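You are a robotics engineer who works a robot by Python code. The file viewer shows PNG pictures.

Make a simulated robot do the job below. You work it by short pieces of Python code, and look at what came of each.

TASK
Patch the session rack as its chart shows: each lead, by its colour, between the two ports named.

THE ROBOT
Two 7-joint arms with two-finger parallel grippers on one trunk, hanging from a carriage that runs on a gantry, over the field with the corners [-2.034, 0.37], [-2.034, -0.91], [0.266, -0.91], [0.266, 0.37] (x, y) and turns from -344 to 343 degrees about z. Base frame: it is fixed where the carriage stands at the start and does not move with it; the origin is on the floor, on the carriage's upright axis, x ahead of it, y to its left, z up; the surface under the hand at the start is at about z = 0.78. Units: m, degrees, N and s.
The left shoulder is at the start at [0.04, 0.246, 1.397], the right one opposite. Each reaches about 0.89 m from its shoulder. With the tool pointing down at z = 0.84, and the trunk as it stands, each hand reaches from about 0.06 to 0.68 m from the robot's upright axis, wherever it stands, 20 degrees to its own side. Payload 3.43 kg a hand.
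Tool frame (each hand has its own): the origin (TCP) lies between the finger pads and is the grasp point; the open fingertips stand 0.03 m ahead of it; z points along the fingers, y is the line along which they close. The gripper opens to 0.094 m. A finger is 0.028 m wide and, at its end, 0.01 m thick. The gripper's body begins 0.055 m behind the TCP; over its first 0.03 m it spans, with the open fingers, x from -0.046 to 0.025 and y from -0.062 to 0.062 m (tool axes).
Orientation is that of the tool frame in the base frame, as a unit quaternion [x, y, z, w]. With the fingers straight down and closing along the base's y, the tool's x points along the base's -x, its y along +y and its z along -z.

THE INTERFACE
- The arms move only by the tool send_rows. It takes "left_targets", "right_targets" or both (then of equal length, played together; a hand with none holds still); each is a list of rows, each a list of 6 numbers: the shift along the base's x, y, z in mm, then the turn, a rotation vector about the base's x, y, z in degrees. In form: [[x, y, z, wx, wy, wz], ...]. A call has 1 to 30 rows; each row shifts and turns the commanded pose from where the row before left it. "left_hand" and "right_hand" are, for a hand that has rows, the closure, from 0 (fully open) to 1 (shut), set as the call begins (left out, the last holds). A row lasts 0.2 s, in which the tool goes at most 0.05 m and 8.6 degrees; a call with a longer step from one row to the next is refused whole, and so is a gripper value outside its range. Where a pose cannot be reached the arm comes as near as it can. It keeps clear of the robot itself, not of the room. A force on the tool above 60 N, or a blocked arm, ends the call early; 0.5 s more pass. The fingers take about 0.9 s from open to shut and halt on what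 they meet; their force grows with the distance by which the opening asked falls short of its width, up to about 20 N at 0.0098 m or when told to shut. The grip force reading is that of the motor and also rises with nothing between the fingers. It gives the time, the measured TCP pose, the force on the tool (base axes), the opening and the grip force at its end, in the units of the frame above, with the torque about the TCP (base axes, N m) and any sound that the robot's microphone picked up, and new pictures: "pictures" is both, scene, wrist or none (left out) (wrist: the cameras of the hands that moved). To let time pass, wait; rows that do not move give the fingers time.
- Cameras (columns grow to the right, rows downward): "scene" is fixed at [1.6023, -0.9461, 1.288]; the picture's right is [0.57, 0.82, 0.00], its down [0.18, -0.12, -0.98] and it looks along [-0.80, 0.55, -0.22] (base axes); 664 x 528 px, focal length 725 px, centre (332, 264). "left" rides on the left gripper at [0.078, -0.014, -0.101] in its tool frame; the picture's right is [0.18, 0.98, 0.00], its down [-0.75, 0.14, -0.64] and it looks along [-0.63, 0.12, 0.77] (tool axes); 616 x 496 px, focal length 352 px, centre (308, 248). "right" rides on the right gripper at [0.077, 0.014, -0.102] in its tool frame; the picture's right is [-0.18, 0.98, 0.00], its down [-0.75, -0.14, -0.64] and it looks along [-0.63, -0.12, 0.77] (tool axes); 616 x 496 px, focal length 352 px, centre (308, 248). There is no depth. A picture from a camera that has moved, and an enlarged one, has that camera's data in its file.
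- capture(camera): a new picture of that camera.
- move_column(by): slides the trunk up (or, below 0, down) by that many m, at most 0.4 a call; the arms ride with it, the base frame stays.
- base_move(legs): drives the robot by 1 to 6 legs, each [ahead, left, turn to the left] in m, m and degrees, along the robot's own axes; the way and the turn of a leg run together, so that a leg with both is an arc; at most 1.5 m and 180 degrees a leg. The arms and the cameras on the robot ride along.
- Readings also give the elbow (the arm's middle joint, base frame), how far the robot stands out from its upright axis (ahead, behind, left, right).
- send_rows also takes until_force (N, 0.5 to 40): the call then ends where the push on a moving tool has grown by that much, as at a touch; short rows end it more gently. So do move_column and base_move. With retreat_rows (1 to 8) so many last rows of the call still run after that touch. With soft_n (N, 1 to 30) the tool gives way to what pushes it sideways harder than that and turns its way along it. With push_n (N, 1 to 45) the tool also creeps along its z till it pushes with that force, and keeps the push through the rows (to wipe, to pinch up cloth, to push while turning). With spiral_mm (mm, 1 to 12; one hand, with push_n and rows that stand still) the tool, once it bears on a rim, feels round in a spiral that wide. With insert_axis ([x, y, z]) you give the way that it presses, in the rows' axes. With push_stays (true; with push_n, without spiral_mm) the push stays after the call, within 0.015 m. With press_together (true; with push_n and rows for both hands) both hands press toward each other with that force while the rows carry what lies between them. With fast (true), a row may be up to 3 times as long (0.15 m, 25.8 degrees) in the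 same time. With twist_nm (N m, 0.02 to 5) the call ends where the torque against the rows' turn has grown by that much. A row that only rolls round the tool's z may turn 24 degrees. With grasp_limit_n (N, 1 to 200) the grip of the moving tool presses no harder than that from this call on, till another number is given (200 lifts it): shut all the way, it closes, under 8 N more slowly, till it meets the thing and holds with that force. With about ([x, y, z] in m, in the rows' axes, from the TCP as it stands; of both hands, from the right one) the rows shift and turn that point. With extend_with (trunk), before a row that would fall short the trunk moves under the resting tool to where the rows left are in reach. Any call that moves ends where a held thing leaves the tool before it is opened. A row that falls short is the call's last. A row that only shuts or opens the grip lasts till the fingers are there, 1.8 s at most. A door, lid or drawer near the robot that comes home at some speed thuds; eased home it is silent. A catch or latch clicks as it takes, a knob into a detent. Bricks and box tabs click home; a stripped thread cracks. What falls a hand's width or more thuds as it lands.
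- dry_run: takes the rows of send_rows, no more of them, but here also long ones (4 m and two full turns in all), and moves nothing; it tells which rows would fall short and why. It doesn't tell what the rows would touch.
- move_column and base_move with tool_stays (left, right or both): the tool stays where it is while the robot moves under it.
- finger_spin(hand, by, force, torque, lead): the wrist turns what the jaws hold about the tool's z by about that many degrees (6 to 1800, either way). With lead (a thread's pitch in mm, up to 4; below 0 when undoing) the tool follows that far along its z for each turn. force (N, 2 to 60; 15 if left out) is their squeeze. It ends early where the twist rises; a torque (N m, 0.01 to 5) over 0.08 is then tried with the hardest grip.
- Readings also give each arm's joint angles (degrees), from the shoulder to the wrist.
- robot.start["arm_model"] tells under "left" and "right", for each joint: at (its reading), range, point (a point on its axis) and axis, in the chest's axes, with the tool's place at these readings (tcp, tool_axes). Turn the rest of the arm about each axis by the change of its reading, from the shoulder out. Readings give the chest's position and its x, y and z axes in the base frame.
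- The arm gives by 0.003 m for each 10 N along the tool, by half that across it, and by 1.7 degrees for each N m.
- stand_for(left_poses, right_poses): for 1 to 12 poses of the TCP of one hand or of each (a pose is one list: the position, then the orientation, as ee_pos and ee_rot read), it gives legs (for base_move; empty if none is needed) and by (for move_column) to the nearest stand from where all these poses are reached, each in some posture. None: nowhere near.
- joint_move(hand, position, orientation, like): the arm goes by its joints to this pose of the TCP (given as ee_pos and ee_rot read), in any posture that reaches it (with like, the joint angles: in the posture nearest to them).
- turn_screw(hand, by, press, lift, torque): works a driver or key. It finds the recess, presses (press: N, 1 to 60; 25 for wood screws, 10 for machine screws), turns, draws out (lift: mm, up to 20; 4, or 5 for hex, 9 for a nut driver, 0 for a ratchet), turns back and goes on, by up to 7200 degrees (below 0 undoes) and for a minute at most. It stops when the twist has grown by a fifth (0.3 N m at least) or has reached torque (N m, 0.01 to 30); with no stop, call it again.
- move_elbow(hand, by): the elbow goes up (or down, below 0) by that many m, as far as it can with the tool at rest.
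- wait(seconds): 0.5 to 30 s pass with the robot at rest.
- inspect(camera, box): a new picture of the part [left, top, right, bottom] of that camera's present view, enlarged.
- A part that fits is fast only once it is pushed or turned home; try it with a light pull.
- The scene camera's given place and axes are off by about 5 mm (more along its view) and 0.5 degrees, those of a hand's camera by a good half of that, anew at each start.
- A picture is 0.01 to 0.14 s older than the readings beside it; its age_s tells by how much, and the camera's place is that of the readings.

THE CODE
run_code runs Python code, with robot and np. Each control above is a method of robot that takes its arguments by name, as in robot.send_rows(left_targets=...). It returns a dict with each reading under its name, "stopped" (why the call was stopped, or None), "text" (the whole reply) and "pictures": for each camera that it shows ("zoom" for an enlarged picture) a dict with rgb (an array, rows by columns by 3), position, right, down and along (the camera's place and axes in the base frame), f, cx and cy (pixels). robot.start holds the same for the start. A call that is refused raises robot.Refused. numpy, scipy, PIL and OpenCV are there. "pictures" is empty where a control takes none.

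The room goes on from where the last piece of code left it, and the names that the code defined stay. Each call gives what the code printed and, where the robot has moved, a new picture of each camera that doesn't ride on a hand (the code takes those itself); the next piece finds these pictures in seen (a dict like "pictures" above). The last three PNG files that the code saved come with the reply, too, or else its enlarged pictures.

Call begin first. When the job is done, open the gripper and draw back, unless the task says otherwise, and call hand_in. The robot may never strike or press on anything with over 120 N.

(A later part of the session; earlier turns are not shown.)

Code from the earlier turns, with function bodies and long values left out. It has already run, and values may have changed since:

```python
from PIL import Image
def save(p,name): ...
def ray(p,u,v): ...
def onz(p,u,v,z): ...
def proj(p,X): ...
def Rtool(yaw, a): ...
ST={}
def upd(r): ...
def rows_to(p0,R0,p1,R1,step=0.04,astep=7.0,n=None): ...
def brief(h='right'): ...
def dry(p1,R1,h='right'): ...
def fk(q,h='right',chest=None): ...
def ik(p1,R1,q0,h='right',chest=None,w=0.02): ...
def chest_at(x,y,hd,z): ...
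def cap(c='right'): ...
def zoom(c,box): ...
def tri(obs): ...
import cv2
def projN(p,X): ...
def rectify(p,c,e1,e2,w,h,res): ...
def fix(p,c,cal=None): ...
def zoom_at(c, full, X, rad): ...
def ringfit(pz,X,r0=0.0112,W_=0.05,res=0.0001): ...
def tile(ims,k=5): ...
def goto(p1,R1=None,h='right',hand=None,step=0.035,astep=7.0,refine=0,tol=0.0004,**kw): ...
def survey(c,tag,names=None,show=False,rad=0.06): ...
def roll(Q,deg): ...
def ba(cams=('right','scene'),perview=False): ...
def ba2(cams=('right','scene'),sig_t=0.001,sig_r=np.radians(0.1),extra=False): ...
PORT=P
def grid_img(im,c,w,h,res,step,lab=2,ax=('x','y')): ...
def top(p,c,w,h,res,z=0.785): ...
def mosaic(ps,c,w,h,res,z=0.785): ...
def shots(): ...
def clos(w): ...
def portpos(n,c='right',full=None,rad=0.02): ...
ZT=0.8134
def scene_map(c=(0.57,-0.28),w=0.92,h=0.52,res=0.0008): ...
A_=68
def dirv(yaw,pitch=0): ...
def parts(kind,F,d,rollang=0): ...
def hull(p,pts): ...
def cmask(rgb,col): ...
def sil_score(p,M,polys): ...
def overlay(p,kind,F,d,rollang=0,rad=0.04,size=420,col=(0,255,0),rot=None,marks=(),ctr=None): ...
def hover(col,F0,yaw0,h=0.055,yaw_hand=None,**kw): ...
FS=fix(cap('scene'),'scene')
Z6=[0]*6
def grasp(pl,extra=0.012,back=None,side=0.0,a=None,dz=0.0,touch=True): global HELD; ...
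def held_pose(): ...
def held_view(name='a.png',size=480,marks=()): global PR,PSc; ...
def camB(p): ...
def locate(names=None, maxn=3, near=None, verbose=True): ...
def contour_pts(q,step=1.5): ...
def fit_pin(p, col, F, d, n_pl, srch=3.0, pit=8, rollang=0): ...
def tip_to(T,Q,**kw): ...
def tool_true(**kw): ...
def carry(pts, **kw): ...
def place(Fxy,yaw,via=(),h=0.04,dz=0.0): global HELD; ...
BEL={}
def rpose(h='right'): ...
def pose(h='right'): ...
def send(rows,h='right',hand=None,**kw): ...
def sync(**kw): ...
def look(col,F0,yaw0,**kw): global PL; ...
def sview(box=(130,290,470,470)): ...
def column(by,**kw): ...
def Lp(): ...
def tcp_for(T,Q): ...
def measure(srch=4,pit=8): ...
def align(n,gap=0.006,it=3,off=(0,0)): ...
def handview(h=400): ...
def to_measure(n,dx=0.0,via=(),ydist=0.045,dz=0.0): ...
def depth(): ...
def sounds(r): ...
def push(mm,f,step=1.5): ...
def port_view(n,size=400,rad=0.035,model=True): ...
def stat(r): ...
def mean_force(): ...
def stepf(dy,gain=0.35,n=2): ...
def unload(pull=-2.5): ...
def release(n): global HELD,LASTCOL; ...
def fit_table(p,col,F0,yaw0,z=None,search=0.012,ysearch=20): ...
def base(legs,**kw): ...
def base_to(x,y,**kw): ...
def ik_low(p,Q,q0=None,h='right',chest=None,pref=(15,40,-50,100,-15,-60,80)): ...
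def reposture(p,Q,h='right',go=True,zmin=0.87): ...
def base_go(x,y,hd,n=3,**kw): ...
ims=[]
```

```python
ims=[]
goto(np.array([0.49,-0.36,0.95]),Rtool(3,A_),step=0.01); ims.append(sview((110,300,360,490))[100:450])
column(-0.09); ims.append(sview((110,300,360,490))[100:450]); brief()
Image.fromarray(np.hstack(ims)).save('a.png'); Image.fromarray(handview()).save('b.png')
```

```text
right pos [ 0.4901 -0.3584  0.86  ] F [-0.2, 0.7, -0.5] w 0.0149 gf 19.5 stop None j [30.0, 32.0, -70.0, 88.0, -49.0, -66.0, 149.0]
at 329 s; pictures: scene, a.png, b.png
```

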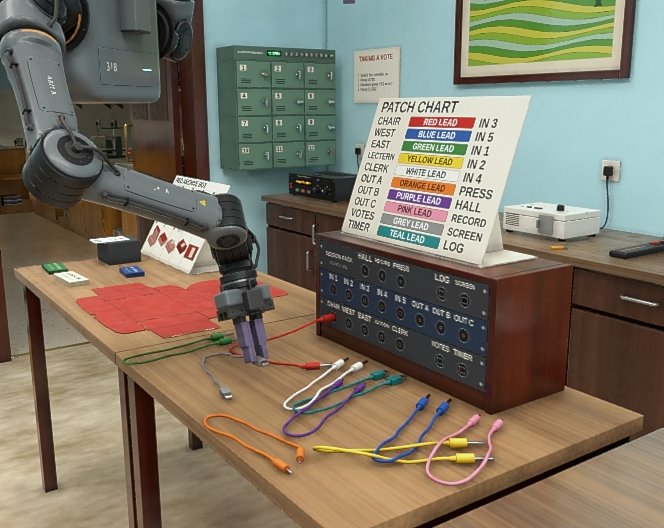

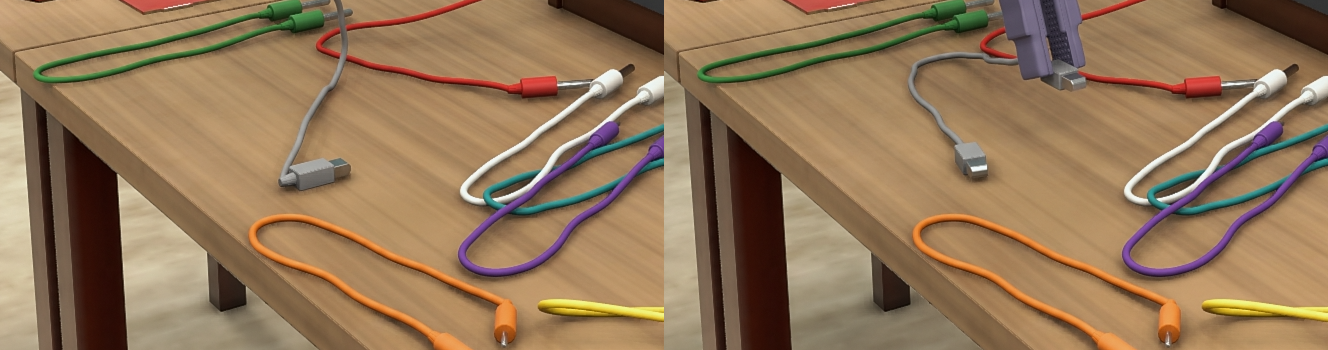

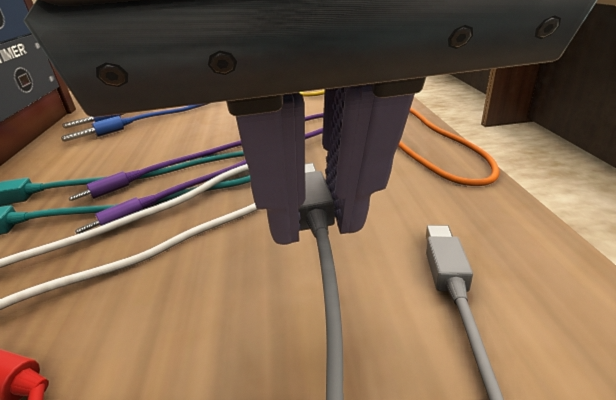

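```python
place((0.522,-0.387),6,h=0.035)
carry([((0.56,-0.40,0.94),Rtool(35,A_))]); brief()
base_go(0.262,-0.66,85,n=1) if False else None
base_to(0.10,-0.70); base([[0,0,45]]); base_to(0.262,-0.665); column(-(ST['chest position'][2]-1.38)); brief()
print(ST['left_ee_pos'])
scene_map().save('a.png')
```

```text
right pos [ 0.4971 -0.3897  0.8134] F [-0.6, -0.8, 0.0] w 0.0149 gf 20.3 stop stopped in row 7 (right hand): the force on the tool changed by as much as was asked; the commanded pose now lies on the row's line, as far along as the tool got j [31.0, 36.0, -81.0, 84.0, -32.0, -59.0, 138.0]
right pos [ 0.5601 -0.3999  0.94  ] F [0.2, -0.9, -0.4] w 0.026 gf 0.0 stop None j [38.0, 53.0, -73.0, 104.0, -46.0, -47.0, 119.0]
base [0.0963, -0.6999, 40.2] None
base [0.0938, -0.6983, 85.6] None
base [0.258, -0.6647, 85.4] None
right pos [ 0.5618 -0.2424  0.8717] F [0.3, -0.2, 0.0] w 0.026 gf 0.1 stop None j [38.0, 53.0, -73.0, 103.0, -46.0, -47.0, 119.0]
[-0.0686, -0.1969, 1.4863]
at 345 s; pictures: scene, a.png
```

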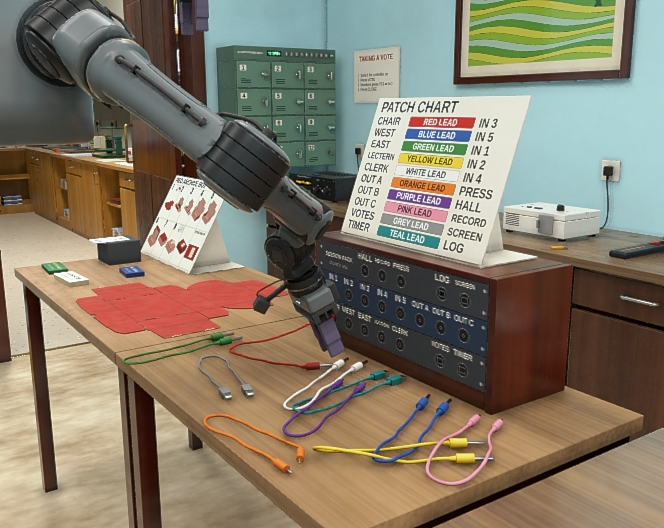

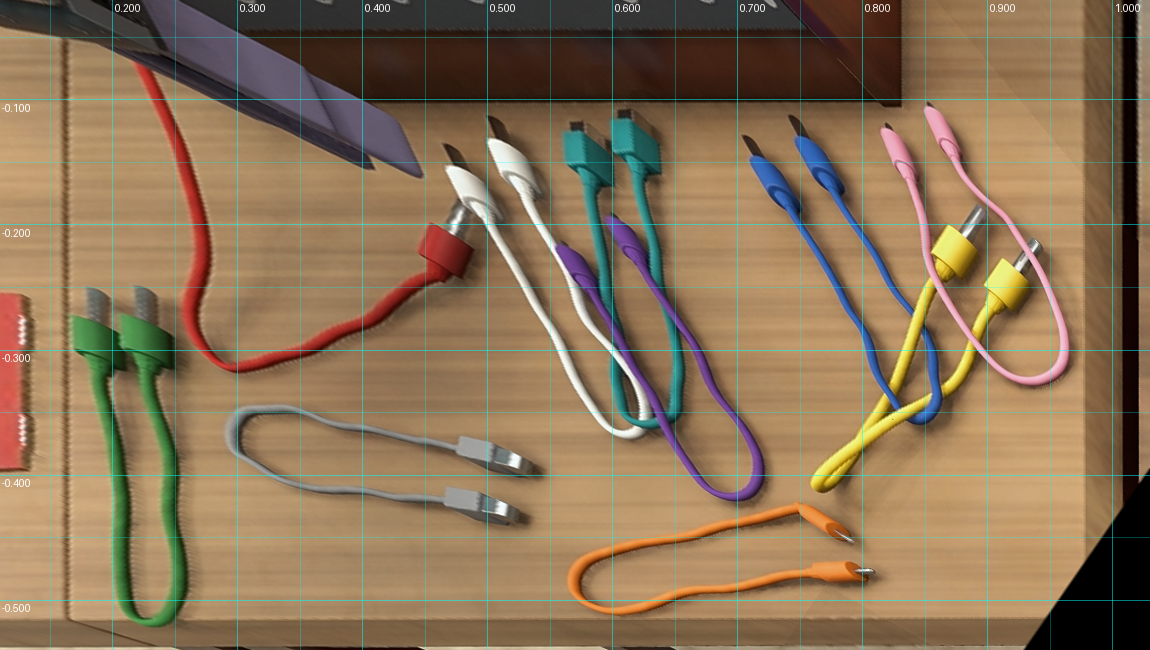

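```python
hover('red',(0.480,-0.205),62)
```

```text
locate [] [0. 0. 0.] []
plug red [ 0.4832 -0.2131  0.7878] 66.6 q 0.87
right pos [ 0.4635 -0.2325  0.8677] F [-0.7, -0.6, 0.9] w 0.06 gf 0.1 stop None j [36.0, 32.0, -65.0, 95.0, -69.0, -64.0, 152.0]
at 347 s; pictures: scene, a.png
```

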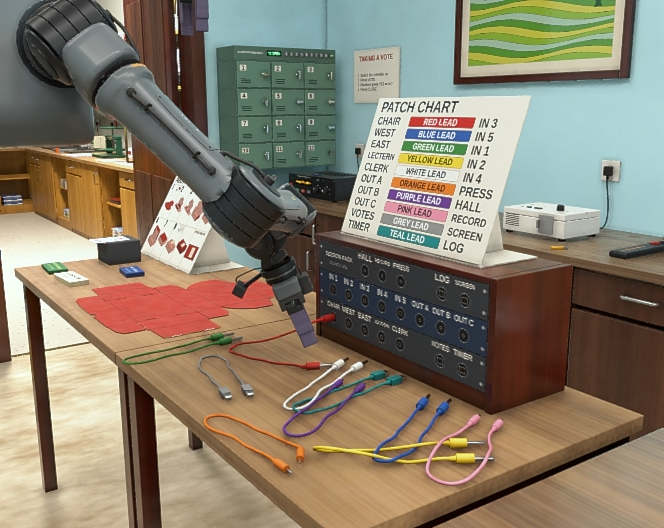

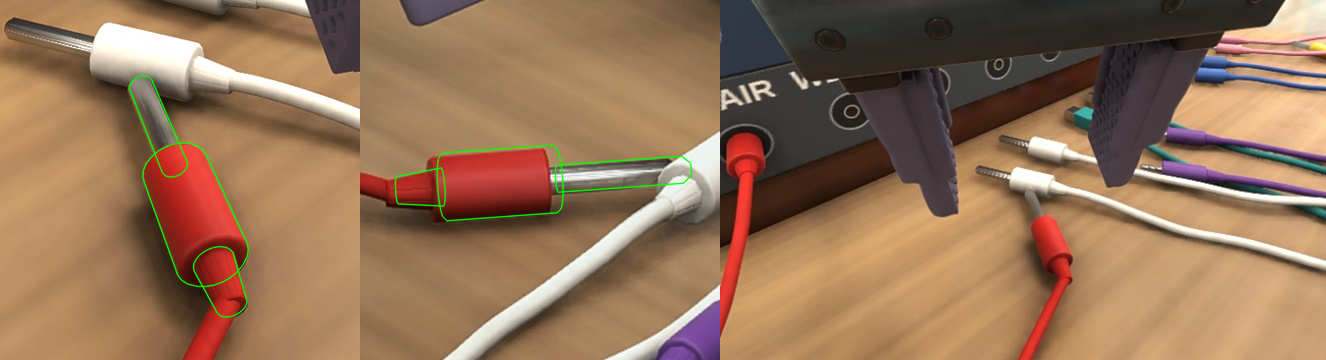

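```python
def pose(h='right'):
    pr,Qr=rpose(h)
    if h not in BEL or np.linalg.norm(BEL[h]-pr)>0.0065: BEL[h]=pr
    return BEL[h].copy(),Qr
if grasp(PL):
    send([[-2,-3,10,0,0,0]]*4)
    place((0.262,-0.135),92,via=[((0.44,-0.22,0.90),Rtool(90,A_)),((0.30,-0.19,0.90),Rtool(95,A_))])
    upd(robot.wait(seconds=1)); brief()
    Image.fromarray(np.hstack([sview((110,280,380,450))[:400],handview()])).save('a.png')
```

```text
touch z 0.8128 True
right pos [ 0.4729 -0.2395  0.8132] F [-0.5, 0.2, 0.3] w 0.0136 gf 20.9 stop None j [37.0, 36.0, -77.0, 91.0, -45.0, -58.0, 134.0]
right pos [ 0.2632 -0.1618  0.8131] F [-0.1, 0.0, -0.3] w 0.0136 gf 20.0 stop stopped in row 7 (right hand): the force on the tool changed by as much as was asked; the commanded pose now lies on the row's line, as far along as the tool got j [47.0, 5.0, -84.0, 62.0, -41.0, -50.0, 112.0]
right pos [ 0.2633 -0.1618  0.8696] F [-0.2, -0.7, -0.5] w 0.0247 gf 0.0 stop None j [47.0, 7.0, -75.0, 71.0, -54.0, -56.0, 117.0]
at 367 s; pictures: scene, a.png
```

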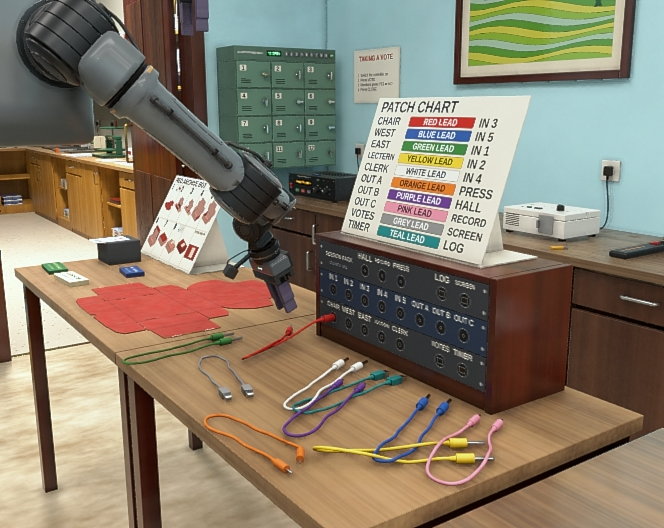

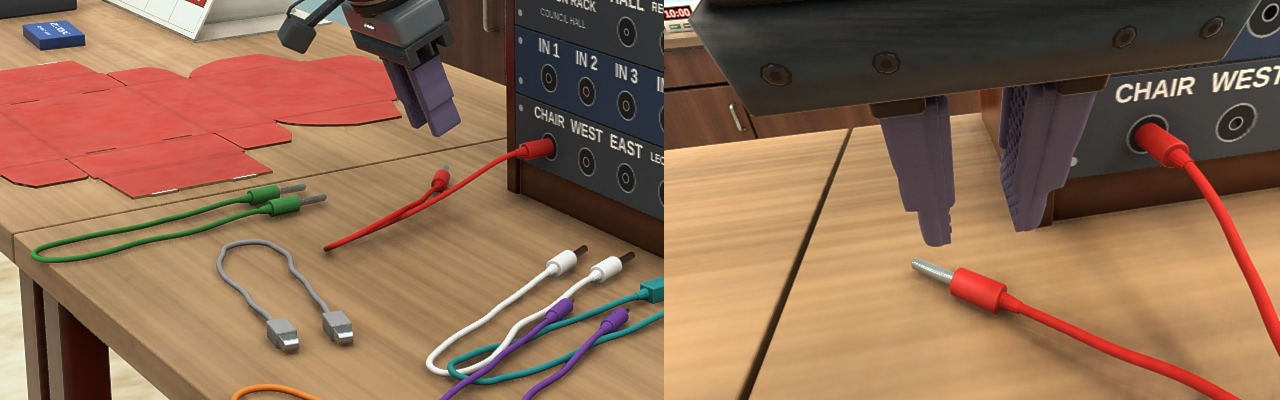

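```python
def ony(p,u,v,y):
    o,d=ray(p,u,v); return o+d*(y-o[1])/d[1]
def onx(p,u,v,x):
    o,d=ray(p,u,v); return o+d*(x-o[0])/d[0]
tp=ony(FS,495,279,-0.108); print('rack top',tp.round(3))
br=onz(FS,481,267,tp[2]); bl=onz(FS,341,232,tp[2]); print(br.round(3),bl.round(3),onx(FS,530,96,br[0]).round(3),onx(FS,379,98,bl[0]).round(3))
carry([((0.30,-0.22,0.93),Rtool(95,A_)),((0.70,-0.22,0.93),Rtool(110,A_))])
hover('blue',(0.733,-0.166),118)
```

```text
rack top [ 0.829 -0.108  1.014]
[ 0.754 -0.062  1.014] [ 0.326 -0.054  1.014] [0.754 0.039 1.299] [0.326 0.048 1.3  ]
locate ['VOTES'] [-3.21 -0.93  0.73] [0.03]
plug blue [ 0.7336 -0.1658  0.7878] 120.9 q 0.85
right pos [ 0.7442 -0.1943  0.8693] F [0.7, -0.1, 0.4] w 0.0601 gf 0.0 stop None j [38.0, 61.0, -62.0, 74.0, -46.0, -5.0, 57.0]
at 372 s; pictures: scene, a.png
```

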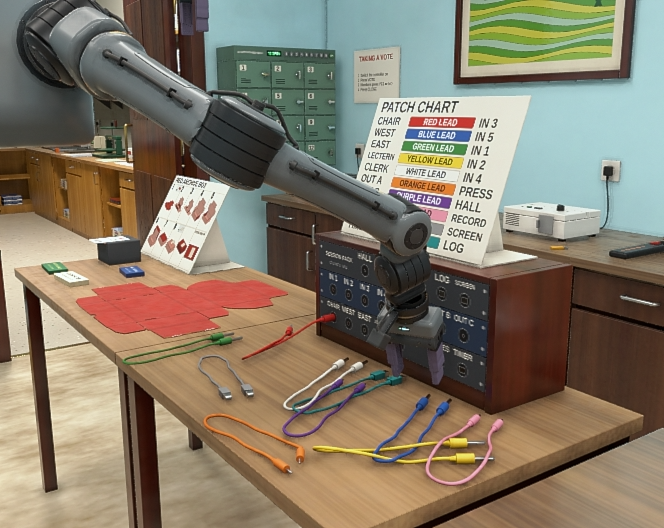

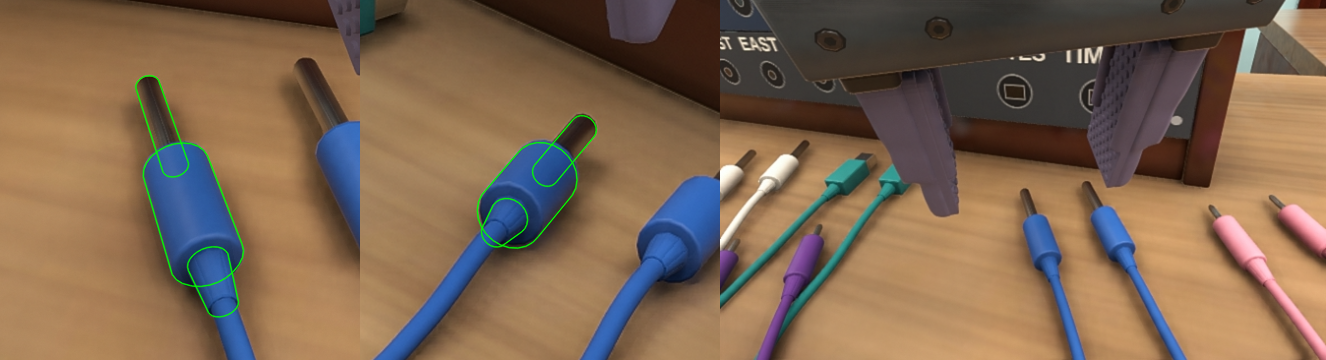

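```python
BACK=0.027
if grasp(PL):
    send([[0,0,10,0,0,0]]*3)
    carry([((0.68,-0.19,0.93),Rtool(110,A_))],step=0.012); i1=sview((250,300,540,528))
    column(0.23); carry([((0.72,-0.20,1.29),Rtool(100,A_))],step=0.015); brief(); upd(robot.wait(seconds=2))
    Image.fromarray(np.hstack([i1,sview((250,300,540,528))])).save('a.png')
```

```text
touch z 0.8129 True
right pos [ 0.7527 -0.1873  0.8133] F [0.3, 0.1, -0.9] w 0.0137 gf 19.5 stop None j [38.0, 53.0, -64.0, 60.0, -42.0, -1.0, 48.0]
right pos [ 0.7196 -0.2     1.2901] F [-0.2, 0.0, -0.2] w 0.0137 gf 20.1 stop None j [46.0, 73.0, -49.0, 104.0, -69.0, -16.0, 97.0]
at 392 s; pictures: scene, a.png
```

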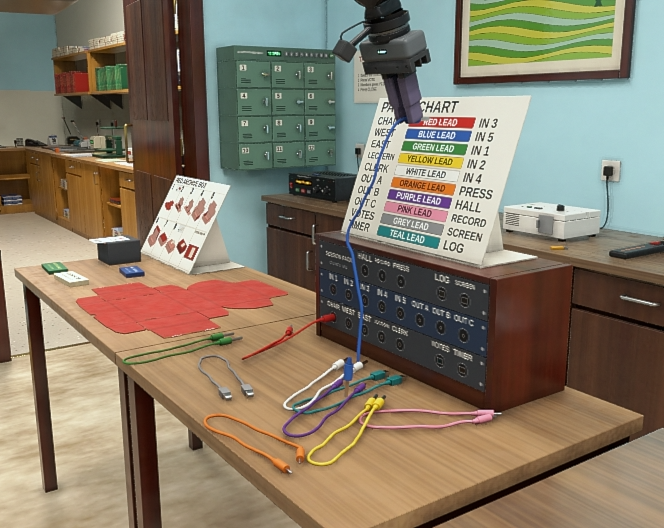

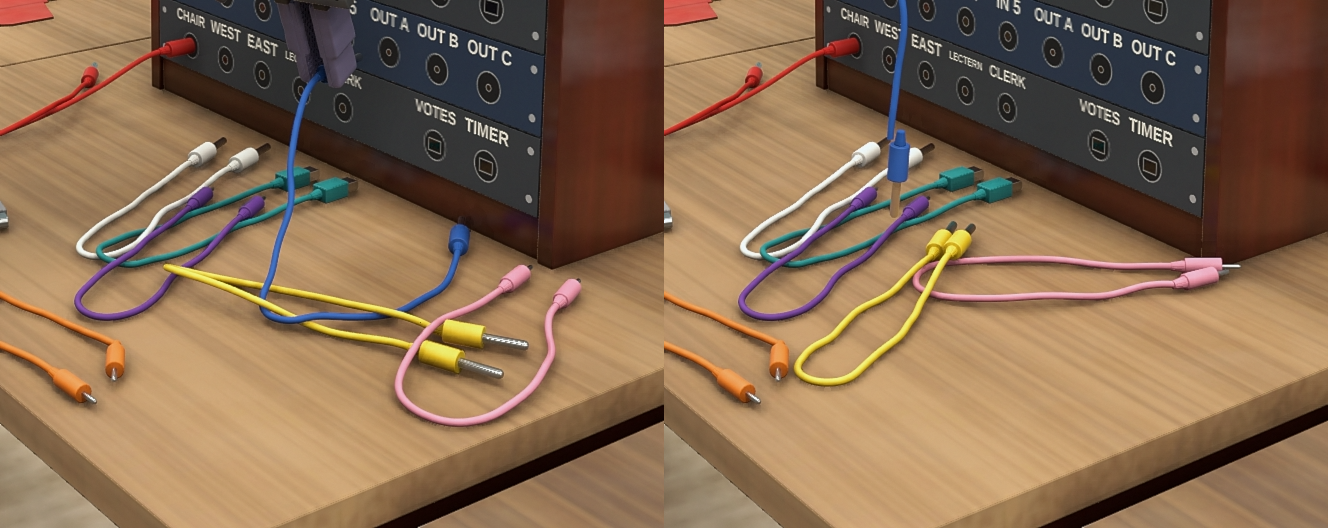

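```python
upd(robot.wait(seconds=2))
Image.fromarray(np.hstack([sview((305,330,415,418)),sview((420,380,530,468))])).save('a.png')
```

```text
at 398 s; pictures: scene, a.png
```

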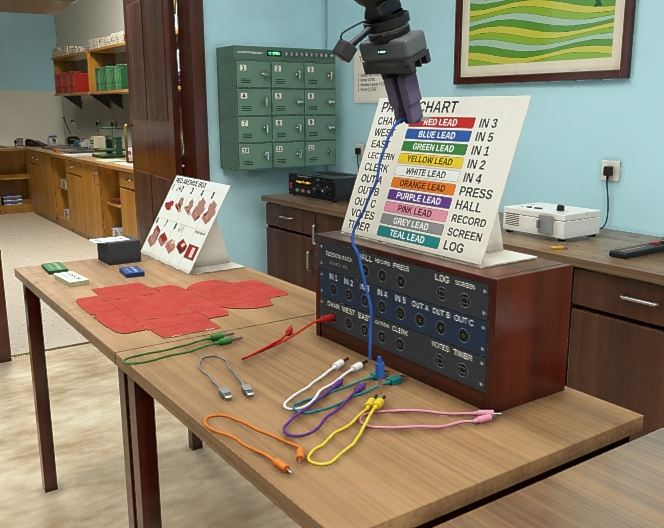

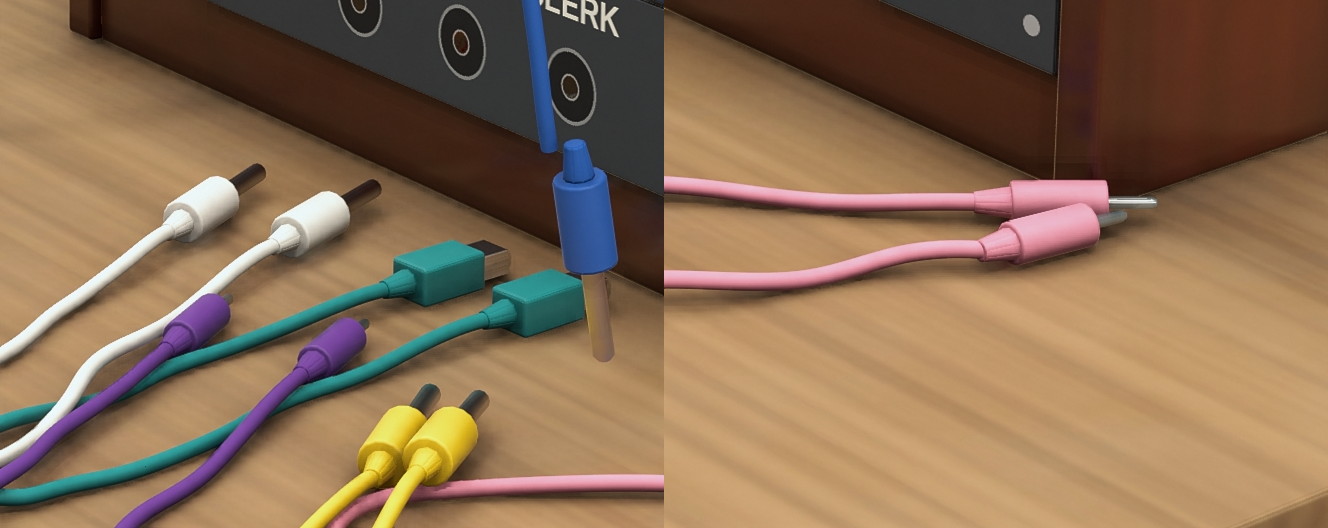

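```python
carry([((0.435,-0.14,1.275),Rtool(92,A_))],step=0.012); brief(); upd(robot.wait(seconds=8))
ims=[sview((220,270,440,440))]
goto(np.array([0.435,-0.14,1.225]),Rtool(92,A_),step=0.008); 
goto(np.array([0.43,-0.19,1.15]),Rtool(92,A_),step=0.008); ims.append(sview((220,270,440,440))); brief()
Image.fromarray(np.hstack(ims)).save('a.png')
```

```text
right pos [ 0.4346 -0.1403  1.2748] F [0.8, 0.3, -0.4] w 0.0137 gf 19.8 stop None j [79.0, 33.0, -90.0, 100.0, -73.0, -29.0, 146.0]
right pos [ 0.4299 -0.1904  1.1499] F [-0.2, -0.9, -0.2] w 0.0137 gf 19.9 stop None j [66.0, 34.0, -97.0, 100.0, -57.0, -40.0, 138.0]
at 421 s; pictures: scene, a.png
```

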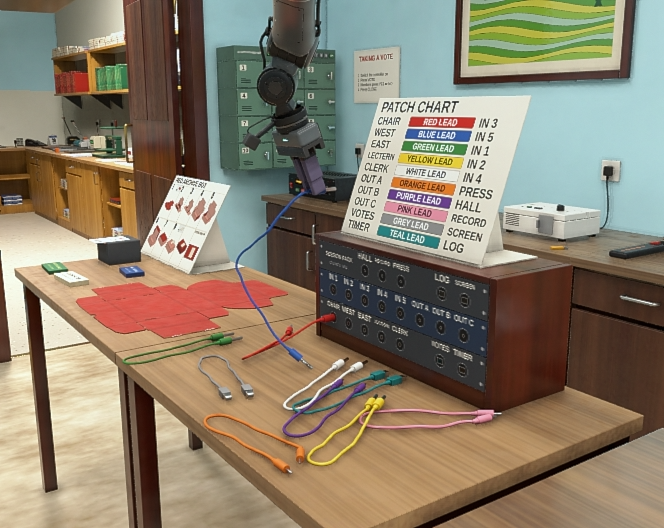

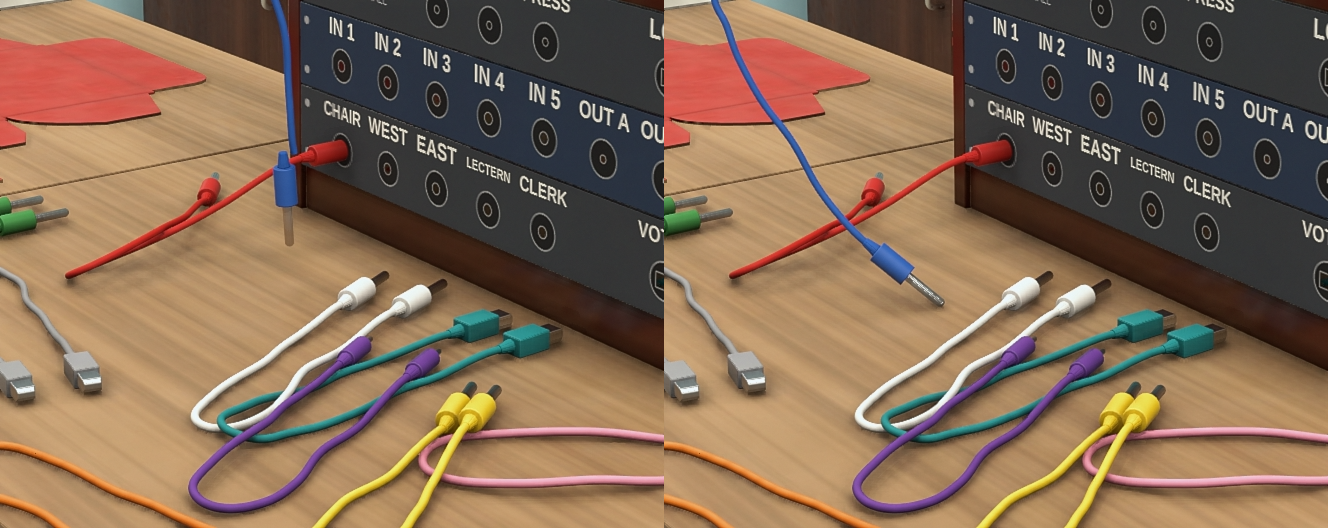

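```python
goto(np.array([0.425,-0.215,1.12]),Rtool(90,A_),step=0.008); column(-0.22); i0=sview((220,270,440,440))
to_measure('WEST',dx=0.02); i1=measure(); i2=align('WEST',it=4); brief()
Image.fromarray(np.hstack([i1,i2,handview()])).save('a.png'); Image.fromarray(np.hstack([i0,sview((220,270,440,440))])[100:]).save('b.png')
```

```text
right pos [ 0.4145 -0.1989  0.8651] F [-0.1, 0.1, -0.9] w 0.0137 gf 20.0 stop None j [49.0, 22.0, -80.0, 82.0, -69.0, -58.0, 165.0]
locate ['WEST'] [ 1.19 -0.55  0.01] [0.01]
in hand: shift [-3.44  0.96  0.13] score 1.42 tilt 68.1 face ahead of finger/box mm 0.6 2.6
locate ['LECTERN', 'CLERK'] [ 0.27  0.04 -0.1 ] [0.03, 0.03]
 tip err mm [ 2.49  0.29 -0.53] rot [-0.29 -0.06 -0.33] 2
 tip err mm [-0.46  0.57  0.92] rot [0.05 0.32 0.17] 2
 tip err mm [ 0.01 -0.57 -0.7 ] rot [0.   0.23 0.23] 2
 tip err mm [ 0.16 -0.41  0.05] rot [-0.    0.36  0.24] 2
right pos [ 0.4249 -0.1649  0.8641] F [0.6, 0.0, 0.1] w 0.0137 gf 20.7 stop None j [55.0, 29.0, -89.0, 84.0, -48.0, -43.0, 123.0]
at 431 s; pictures: scene, a.png, b.png
```

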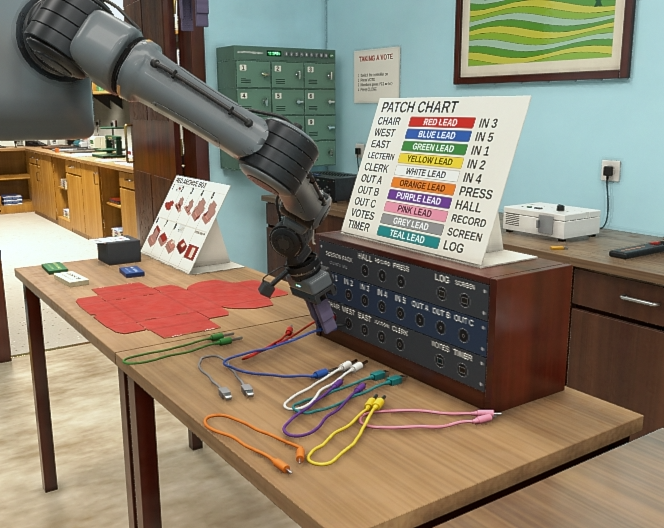

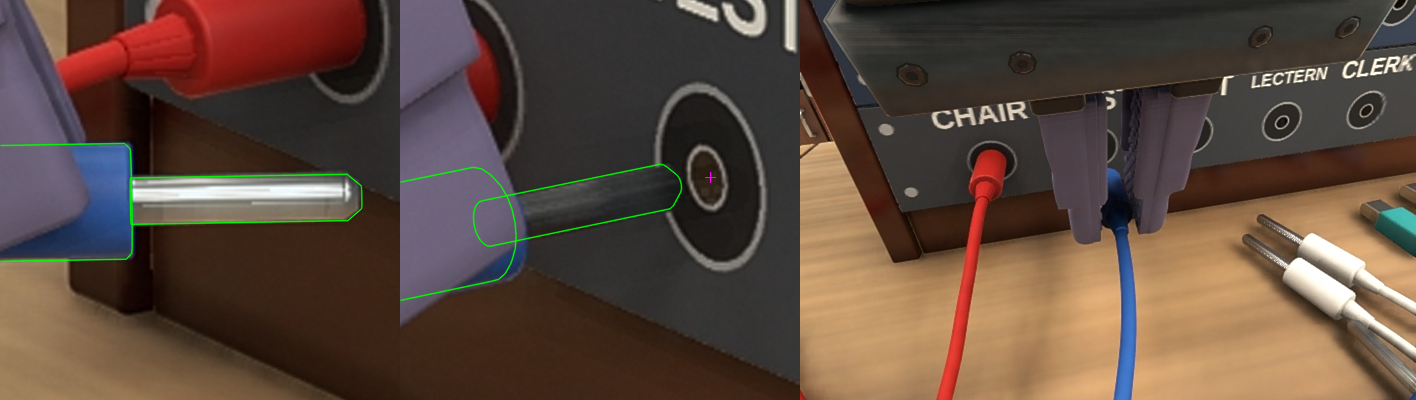

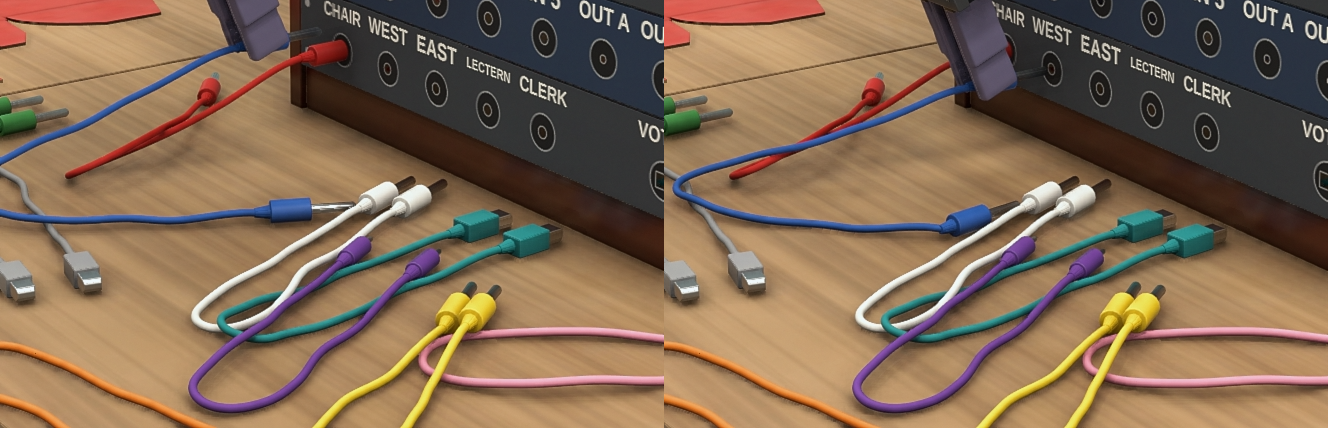

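```python
def insert(n,fmax=17,entry=None):
    HELD['port']=n; L=Lp()*1000; d0=depth()*1000
    entry=min(5.0,L*0.3) if entry is None else entry
    r=push(entry-d0,4,step=1.0)
    if r['stopped'] and depth()<0.002: print('RIM'); return False
    send([Z6]*3); snapped=False; fprev=0
    for i in range(24):
        f=mean_force(); dy=2.5 if f[1]>-11 else 1.5
        r,f=stepf(dy,gain=0.45)
        if sounds(r): snapped=True; break
        if f[1]<-fmax: break
    if snapped:
        for i in range(3):
            if mean_force()[1]<-11.5: break
            stepf(1.2,gain=0.45)
    p,Q,C=sync(maxn=2,near=PORT[n]); print('snapped',snapped,'depth',round(depth()*1000,1),'of',L)
    return snapped
def finish(n):
    unload(); release(n); return np.hstack([port_view(n),handview()])
if insert('WEST'): Image.fromarray(finish('WEST')).save('a.png')
else: Image.fromarray(np.hstack([port_view('WEST'),handview()])).save('a.png')
```

```text
push 10.6 depth 3.3 F [0.2, -0.3, -0.1] M [0.06, -0.03, 0.01] stop True []
  dy 2.5 y -154.1 F [ 0.2 -0.3  0.3] []
  dy 2.5 y -149.2 F [ 0.4 -0.   0.4] []
  dy 2.5 y -149.3 F [ 1.5 -1.6  1.5] []
  dy 2.5 y -149.0 F [ 0.3 -2.7  1.2] []
  dy 2.5 y -146.3 F [ 0.8 -3.3  1.1] []
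  dy 2.5 y -143.7 F [-0.2 -3.4 -0.4] []
  dy 2.5 y -141.8 F [-0.6 -3.5 -0.9] []
  dy 2.5 y -140.3 F [-0.4 -6.7  2.4] []
  dy 2.5 y -139.5 F [ 0.2 -8.8  2.1] []
  dy 2.5 y -139.0 F [  0.1 -10.9   1.1] []
  dy 2.5 y -135.8 F [-0.1 -9.2 -0.4] []
  dy 2.5 y -133.1 F [ 0.1 -9.  -0.2] []
  dy 2.5 y -129.3 F [ 0.2 -9.1 -0.2] []
  dy 2.5 y -128.5 F [ 0.2 -9.5 -1.9] ['heard: snap']
  dy 1.2 y -128.5 F [  0.6 -11.6   1.2] []
locate ['EAST', 'LECTERN'] [ 0.38 -1.09 -0.86] [0.01, 0.02]
snapped True depth 28.8 of 30.0
  dy -2.5 y -128.5 F [-0.1 -9.2 -0.2] []
  dy -2.5 y -128.6 F [-0.3 -3.2 -3.6] []
  dy -1.7 y -128.7 F [-0.6 -0.8 -3.3] []
  dy -1.0 y -128.7 F [-0.4  0.4 -3.7] []
  dy -0.7 y -129.3 F [ 0.3  0.1 -0.7] []
  dy -0.7 y -129.4 F [-0.6  2.9 -1. ] []
  dy 1.0 y -129.4 F [ 0.2 -0.6  2.3] []
right pos [ 0.4261 -0.1541  0.9003] F [0.6, 0.2, 0.1] w 0.0249 gf 0.1 stop None j [57.0, 30.0, -85.0, 87.0, -55.0, -42.0, 126.0]
at 462 s; pictures: scene, a.png
```

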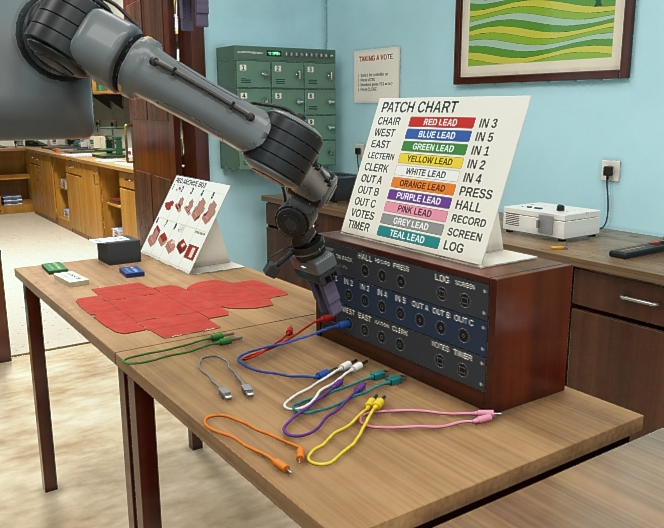

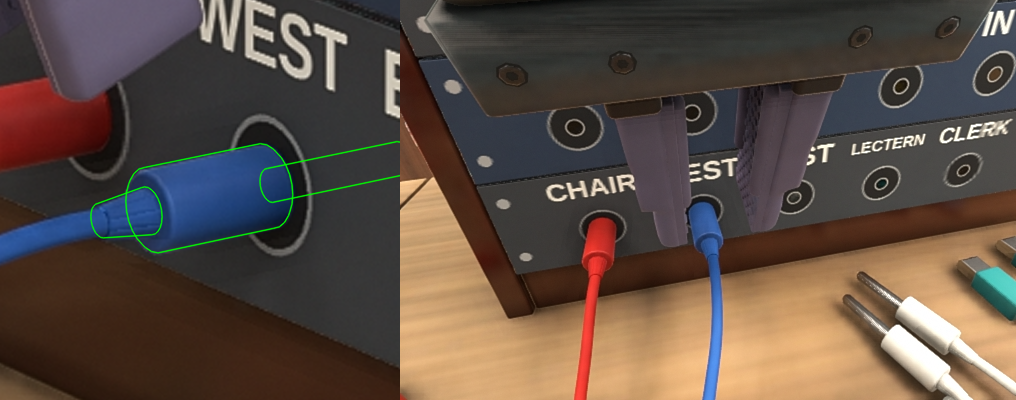

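```python
def overview(xs=(0.55,0.78),y=-0.33,z=1.0,c=(0.68,-0.28),w=0.62,h=0.42,res=0.00055,name='a.png'):
    PS=[]
    for x in xs:
        goto(np.array([x,y,z]),Rtool(95,88),hand=0); PS+=shots()
    grid_img(mosaic(PS,c,w,h,res,0.786),c,w,h,res,0.05,lab=1).save(name); brief(); return PS
carry([((0.46,-0.22,0.96),Rtool(92,70))])
PS=overview(xs=(0.56,0.72,0.86),y=-0.32,z=1.0)
```

```text
right pos [ 0.8598 -0.3205  1.0001] F [0.2, 0.0, 0.3] w 0.094 gf 0.1 stop None j [80.0, 82.0, -101.0, 90.0, -67.0, -1.0, 88.0]
at 467 s; pictures: scene, a.png
```

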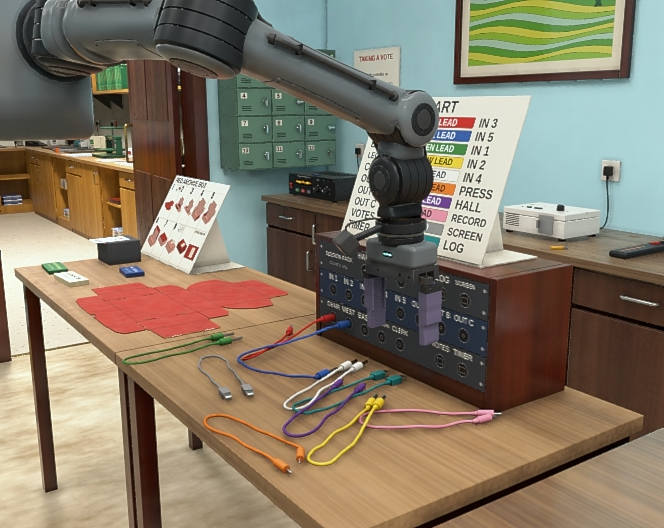

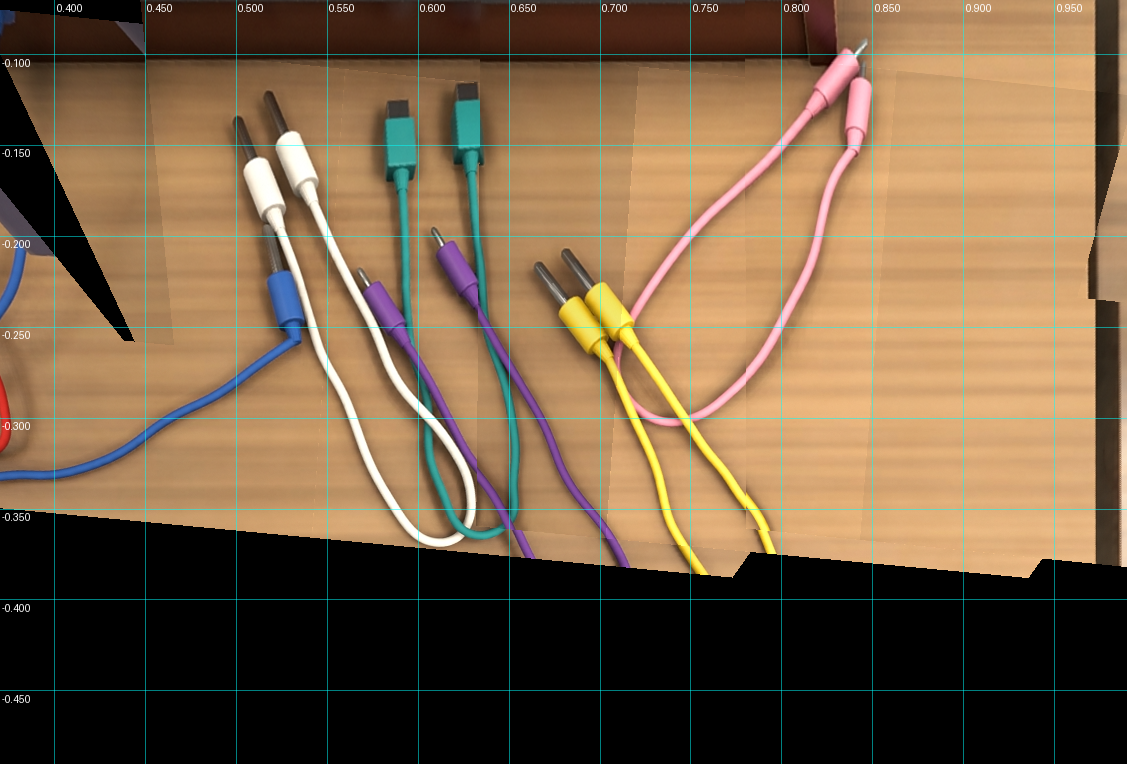

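```python
ZV=ZT-0.0031
def local_top(c,w=0.14,h=0.14,res=0.00028,z=0.7825,name='a.png',extra=None):
    p,Q,full=sync(maxn=2,near=np.array([c[0],c[1],0.8]),verbose=False)
    pz=fix(zoom_at('right',full,np.array([c[0],c[1],z]),0.075),'right'); pz['position']=full['position']
    im=top(full,c,w,h,res,z); i2=top(pz,c,w,h,res,z); m=cv2.erode((i2.sum(2)>0).astype(np.uint8),np.ones((5,5)))>0; im[m]=i2[m]
    I=np.array(grid_img(im,c,w,h,res,0.01))
    if extra is not None: I=np.hstack([I,cv2.resize(extra,(int(extra.shape[1]*I.shape[0]/extra.shape[0]),I.shape[0]))])
    Image.fromarray(I).save(name); return pz
send([Z6]*2,hand=clos(0.06))
goto(np.array([0.715,-0.385,0.90]),Rtool(115,90)); brief()
local_top((0.72,-0.36),w=0.18,h=0.16,res=0.0003)
```

```text
right pos [ 0.7152 -0.3846  0.8994] F [0.9, -0.3, -0.5] w 0.06 gf 0.1 stop None j [70.0, 77.0, -111.0, 109.0, -52.0, -17.0, 88.0]
at 470 s; pictures: scene, a.png
```

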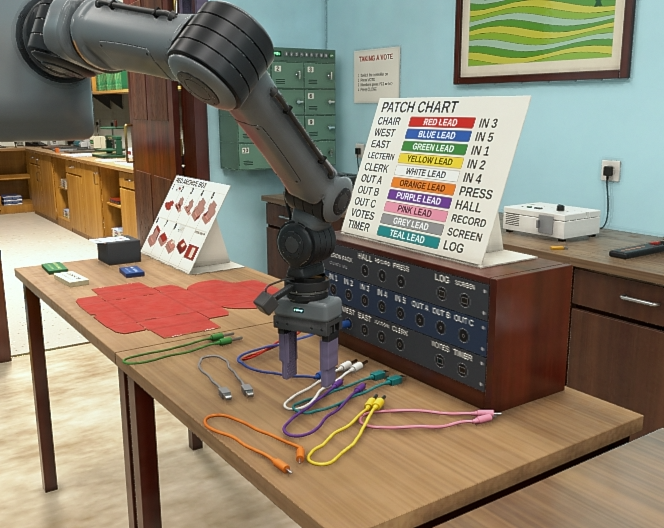

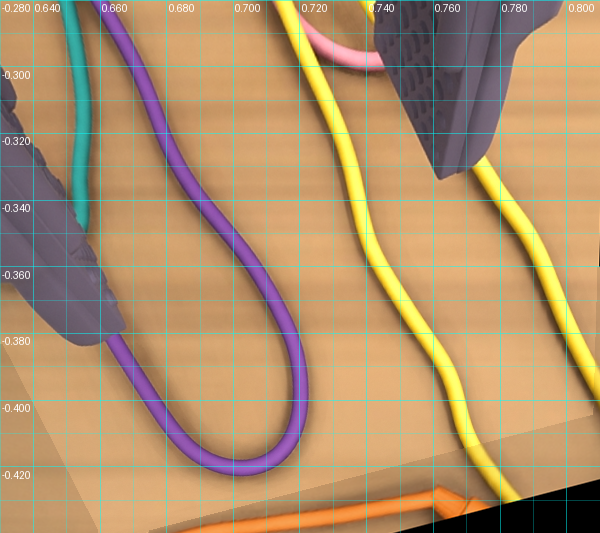

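```python
def pinch(xy,yaw,w=0.018,dz=0.0,close=True):
    send([Z6]*2,hand=clos(w)); Q=Rtool(yaw,90)
    goto(np.array([xy[0],xy[1],ZV+0.03]),Q,step=0.02)
    r=goto(np.array([xy[0],xy[1],ZV+0.006+dz]),Q,step=0.005,until_force=4)
    if not r['stopped']: r=send([[0,0,-1,0,0,0]]*9,until_force=2.0)
    print('touch z',ST['right_ee_pos'][2],bool(r['stopped'])); send([[0,0,0.5,0,0,0]])
    if close: send([Z6]*3,hand=1.0)
    brief()
pinch((0.718,-0.385),105)
carry([((0.70,-0.34,0.90),Rtool(105,90))],step=0.01); i1=sview((250,300,540,528))
carry([((0.68,-0.30,0.96),Rtool(105,90))],step=0.01); column(0.14); brief()
Image.fromarray(np.hstack([i1,sview((230,240,540,490))])).save('a.png')
```

```text
touch z 0.8102 True
right pos [ 0.7189 -0.3853  0.8107] F [0.7, -1.0, 1.4] w 0.0041 gf 19.7 stop None j [58.0, 68.0, -112.0, 95.0, -39.0, -15.0, 93.0]
right pos [ 0.6799 -0.301   1.0989] F [0.6, -0.2, -0.4] w 0.0041 gf 20.3 stop None j [76.0, 68.0, -103.0, 106.0, -66.0, -12.0, 106.0]
at 485 s; pictures: scene, a.png
```

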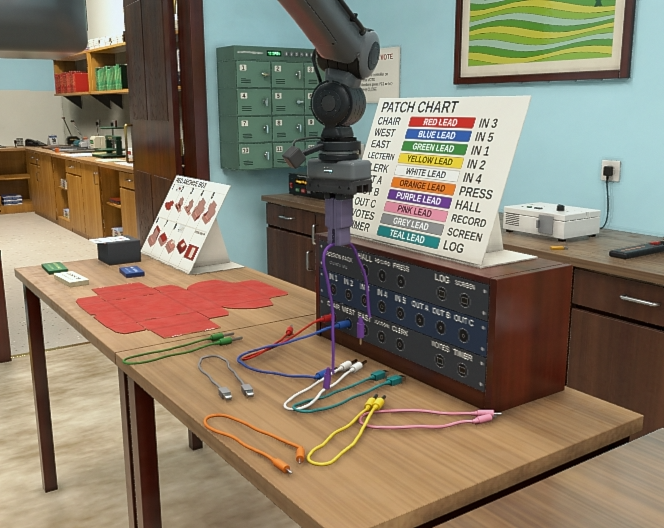

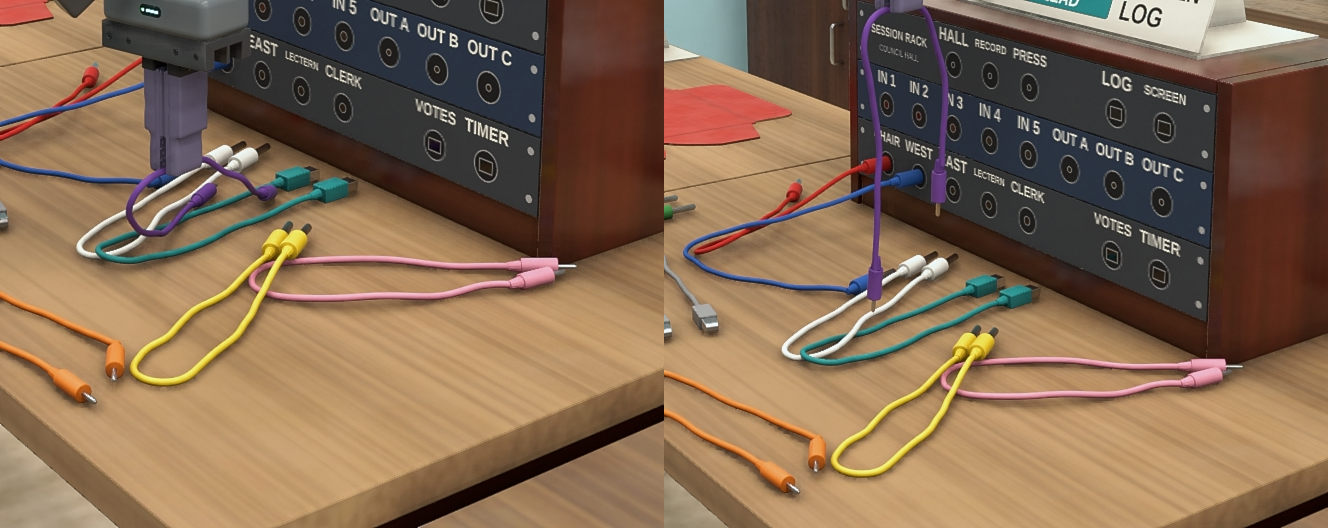

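```python
base_to(0.262,-0.55); brief()
print(dry(np.array([0.895,-0.14,1.09]),Rtool(95,90))[:150])
carry([((0.895,-0.14,1.09),Rtool(95,90))],step=0.012); upd(robot.wait(seconds=4)); brief()
ims=[sview((380,300,664,528))]
carry([((0.897,-0.145,1.055),Rtool(93,90)),((0.91,-0.22,1.0),Rtool(90,90))],step=0.007); ims.append(sview((380,300,664,528))); brief()
Image.fromarray(np.hstack(ims)).save('a.png')
```

```text
base [0.2616, -0.5496, 85.5] None
right pos [ 0.6812 -0.1867  1.0988] F [0.4, -0.1, -0.7] w 0.0041 gf 20.3 stop None j [76.0, 68.0, -103.0, 106.0, -66.0, -12.0, 106.0]
every row is in reach
right pos [ 0.8952 -0.1393  1.09  ] F [-0.7, -0.3, -0.6] w 0.0041 gf 20.0 stop None j [76.0, 64.0, -104.0, 61.0, -64.0, 7.0, 80.0]
right pos [ 0.9098 -0.22    0.9999] F [0.2, -0.5, -0.2] w 0.0041 gf 19.9 stop None j [61.0, 69.0, -103.0, 65.0, -49.0, 7.0, 85.0]
at 504 s; pictures: scene, a.png
```

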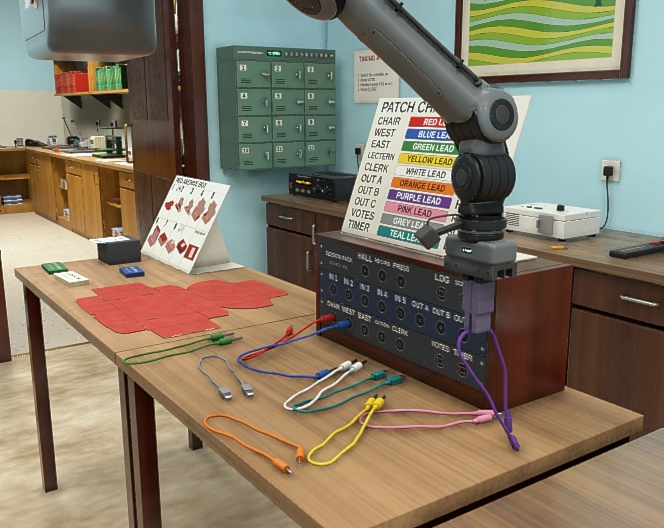

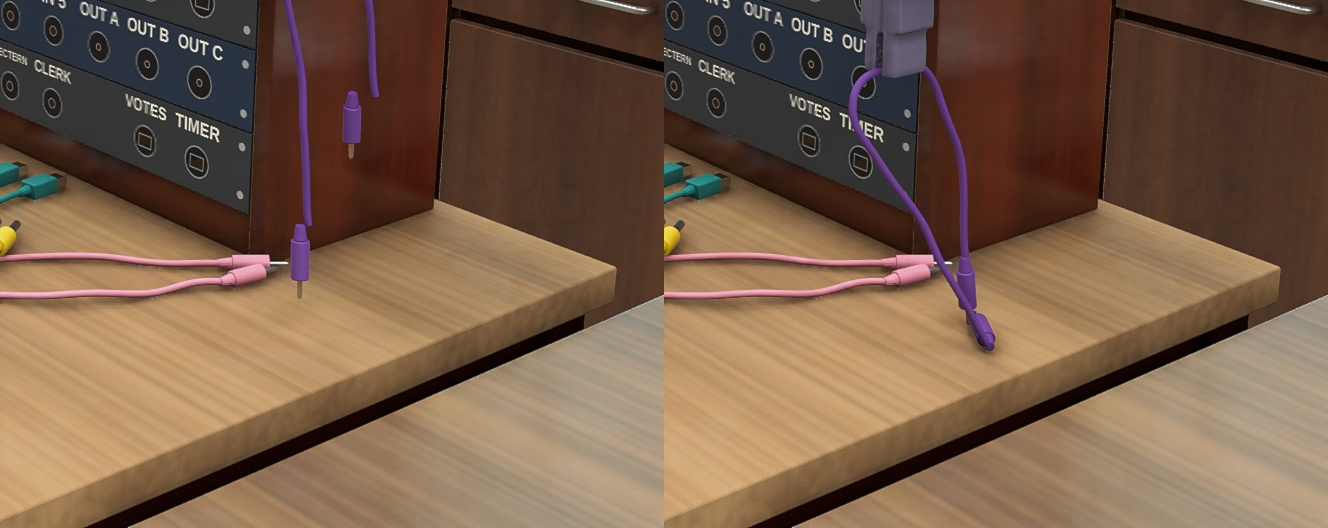

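```python
ims=[]
carry([((0.90,-0.31,0.95),Rtool(90,90))],step=0.007); ims.append(sview((340,330,600,528)))
column(-0.06); carry([((0.905,-0.385,0.86),Rtool(85,90))],step=0.007); ims.append(sview((340,330,600,528))); brief()
Image.fromarray(np.hstack(ims)).save('a.png')
```

```text
right pos [ 0.9056 -0.3848  0.8599] F [0.4, 0.2, 0.5] w 0.0041 gf 20.0 stop None j [42.0, 77.0, -110.0, 74.0, -23.0, 6.0, 93.0]
at 513 s; pictures: scene, a.png
```

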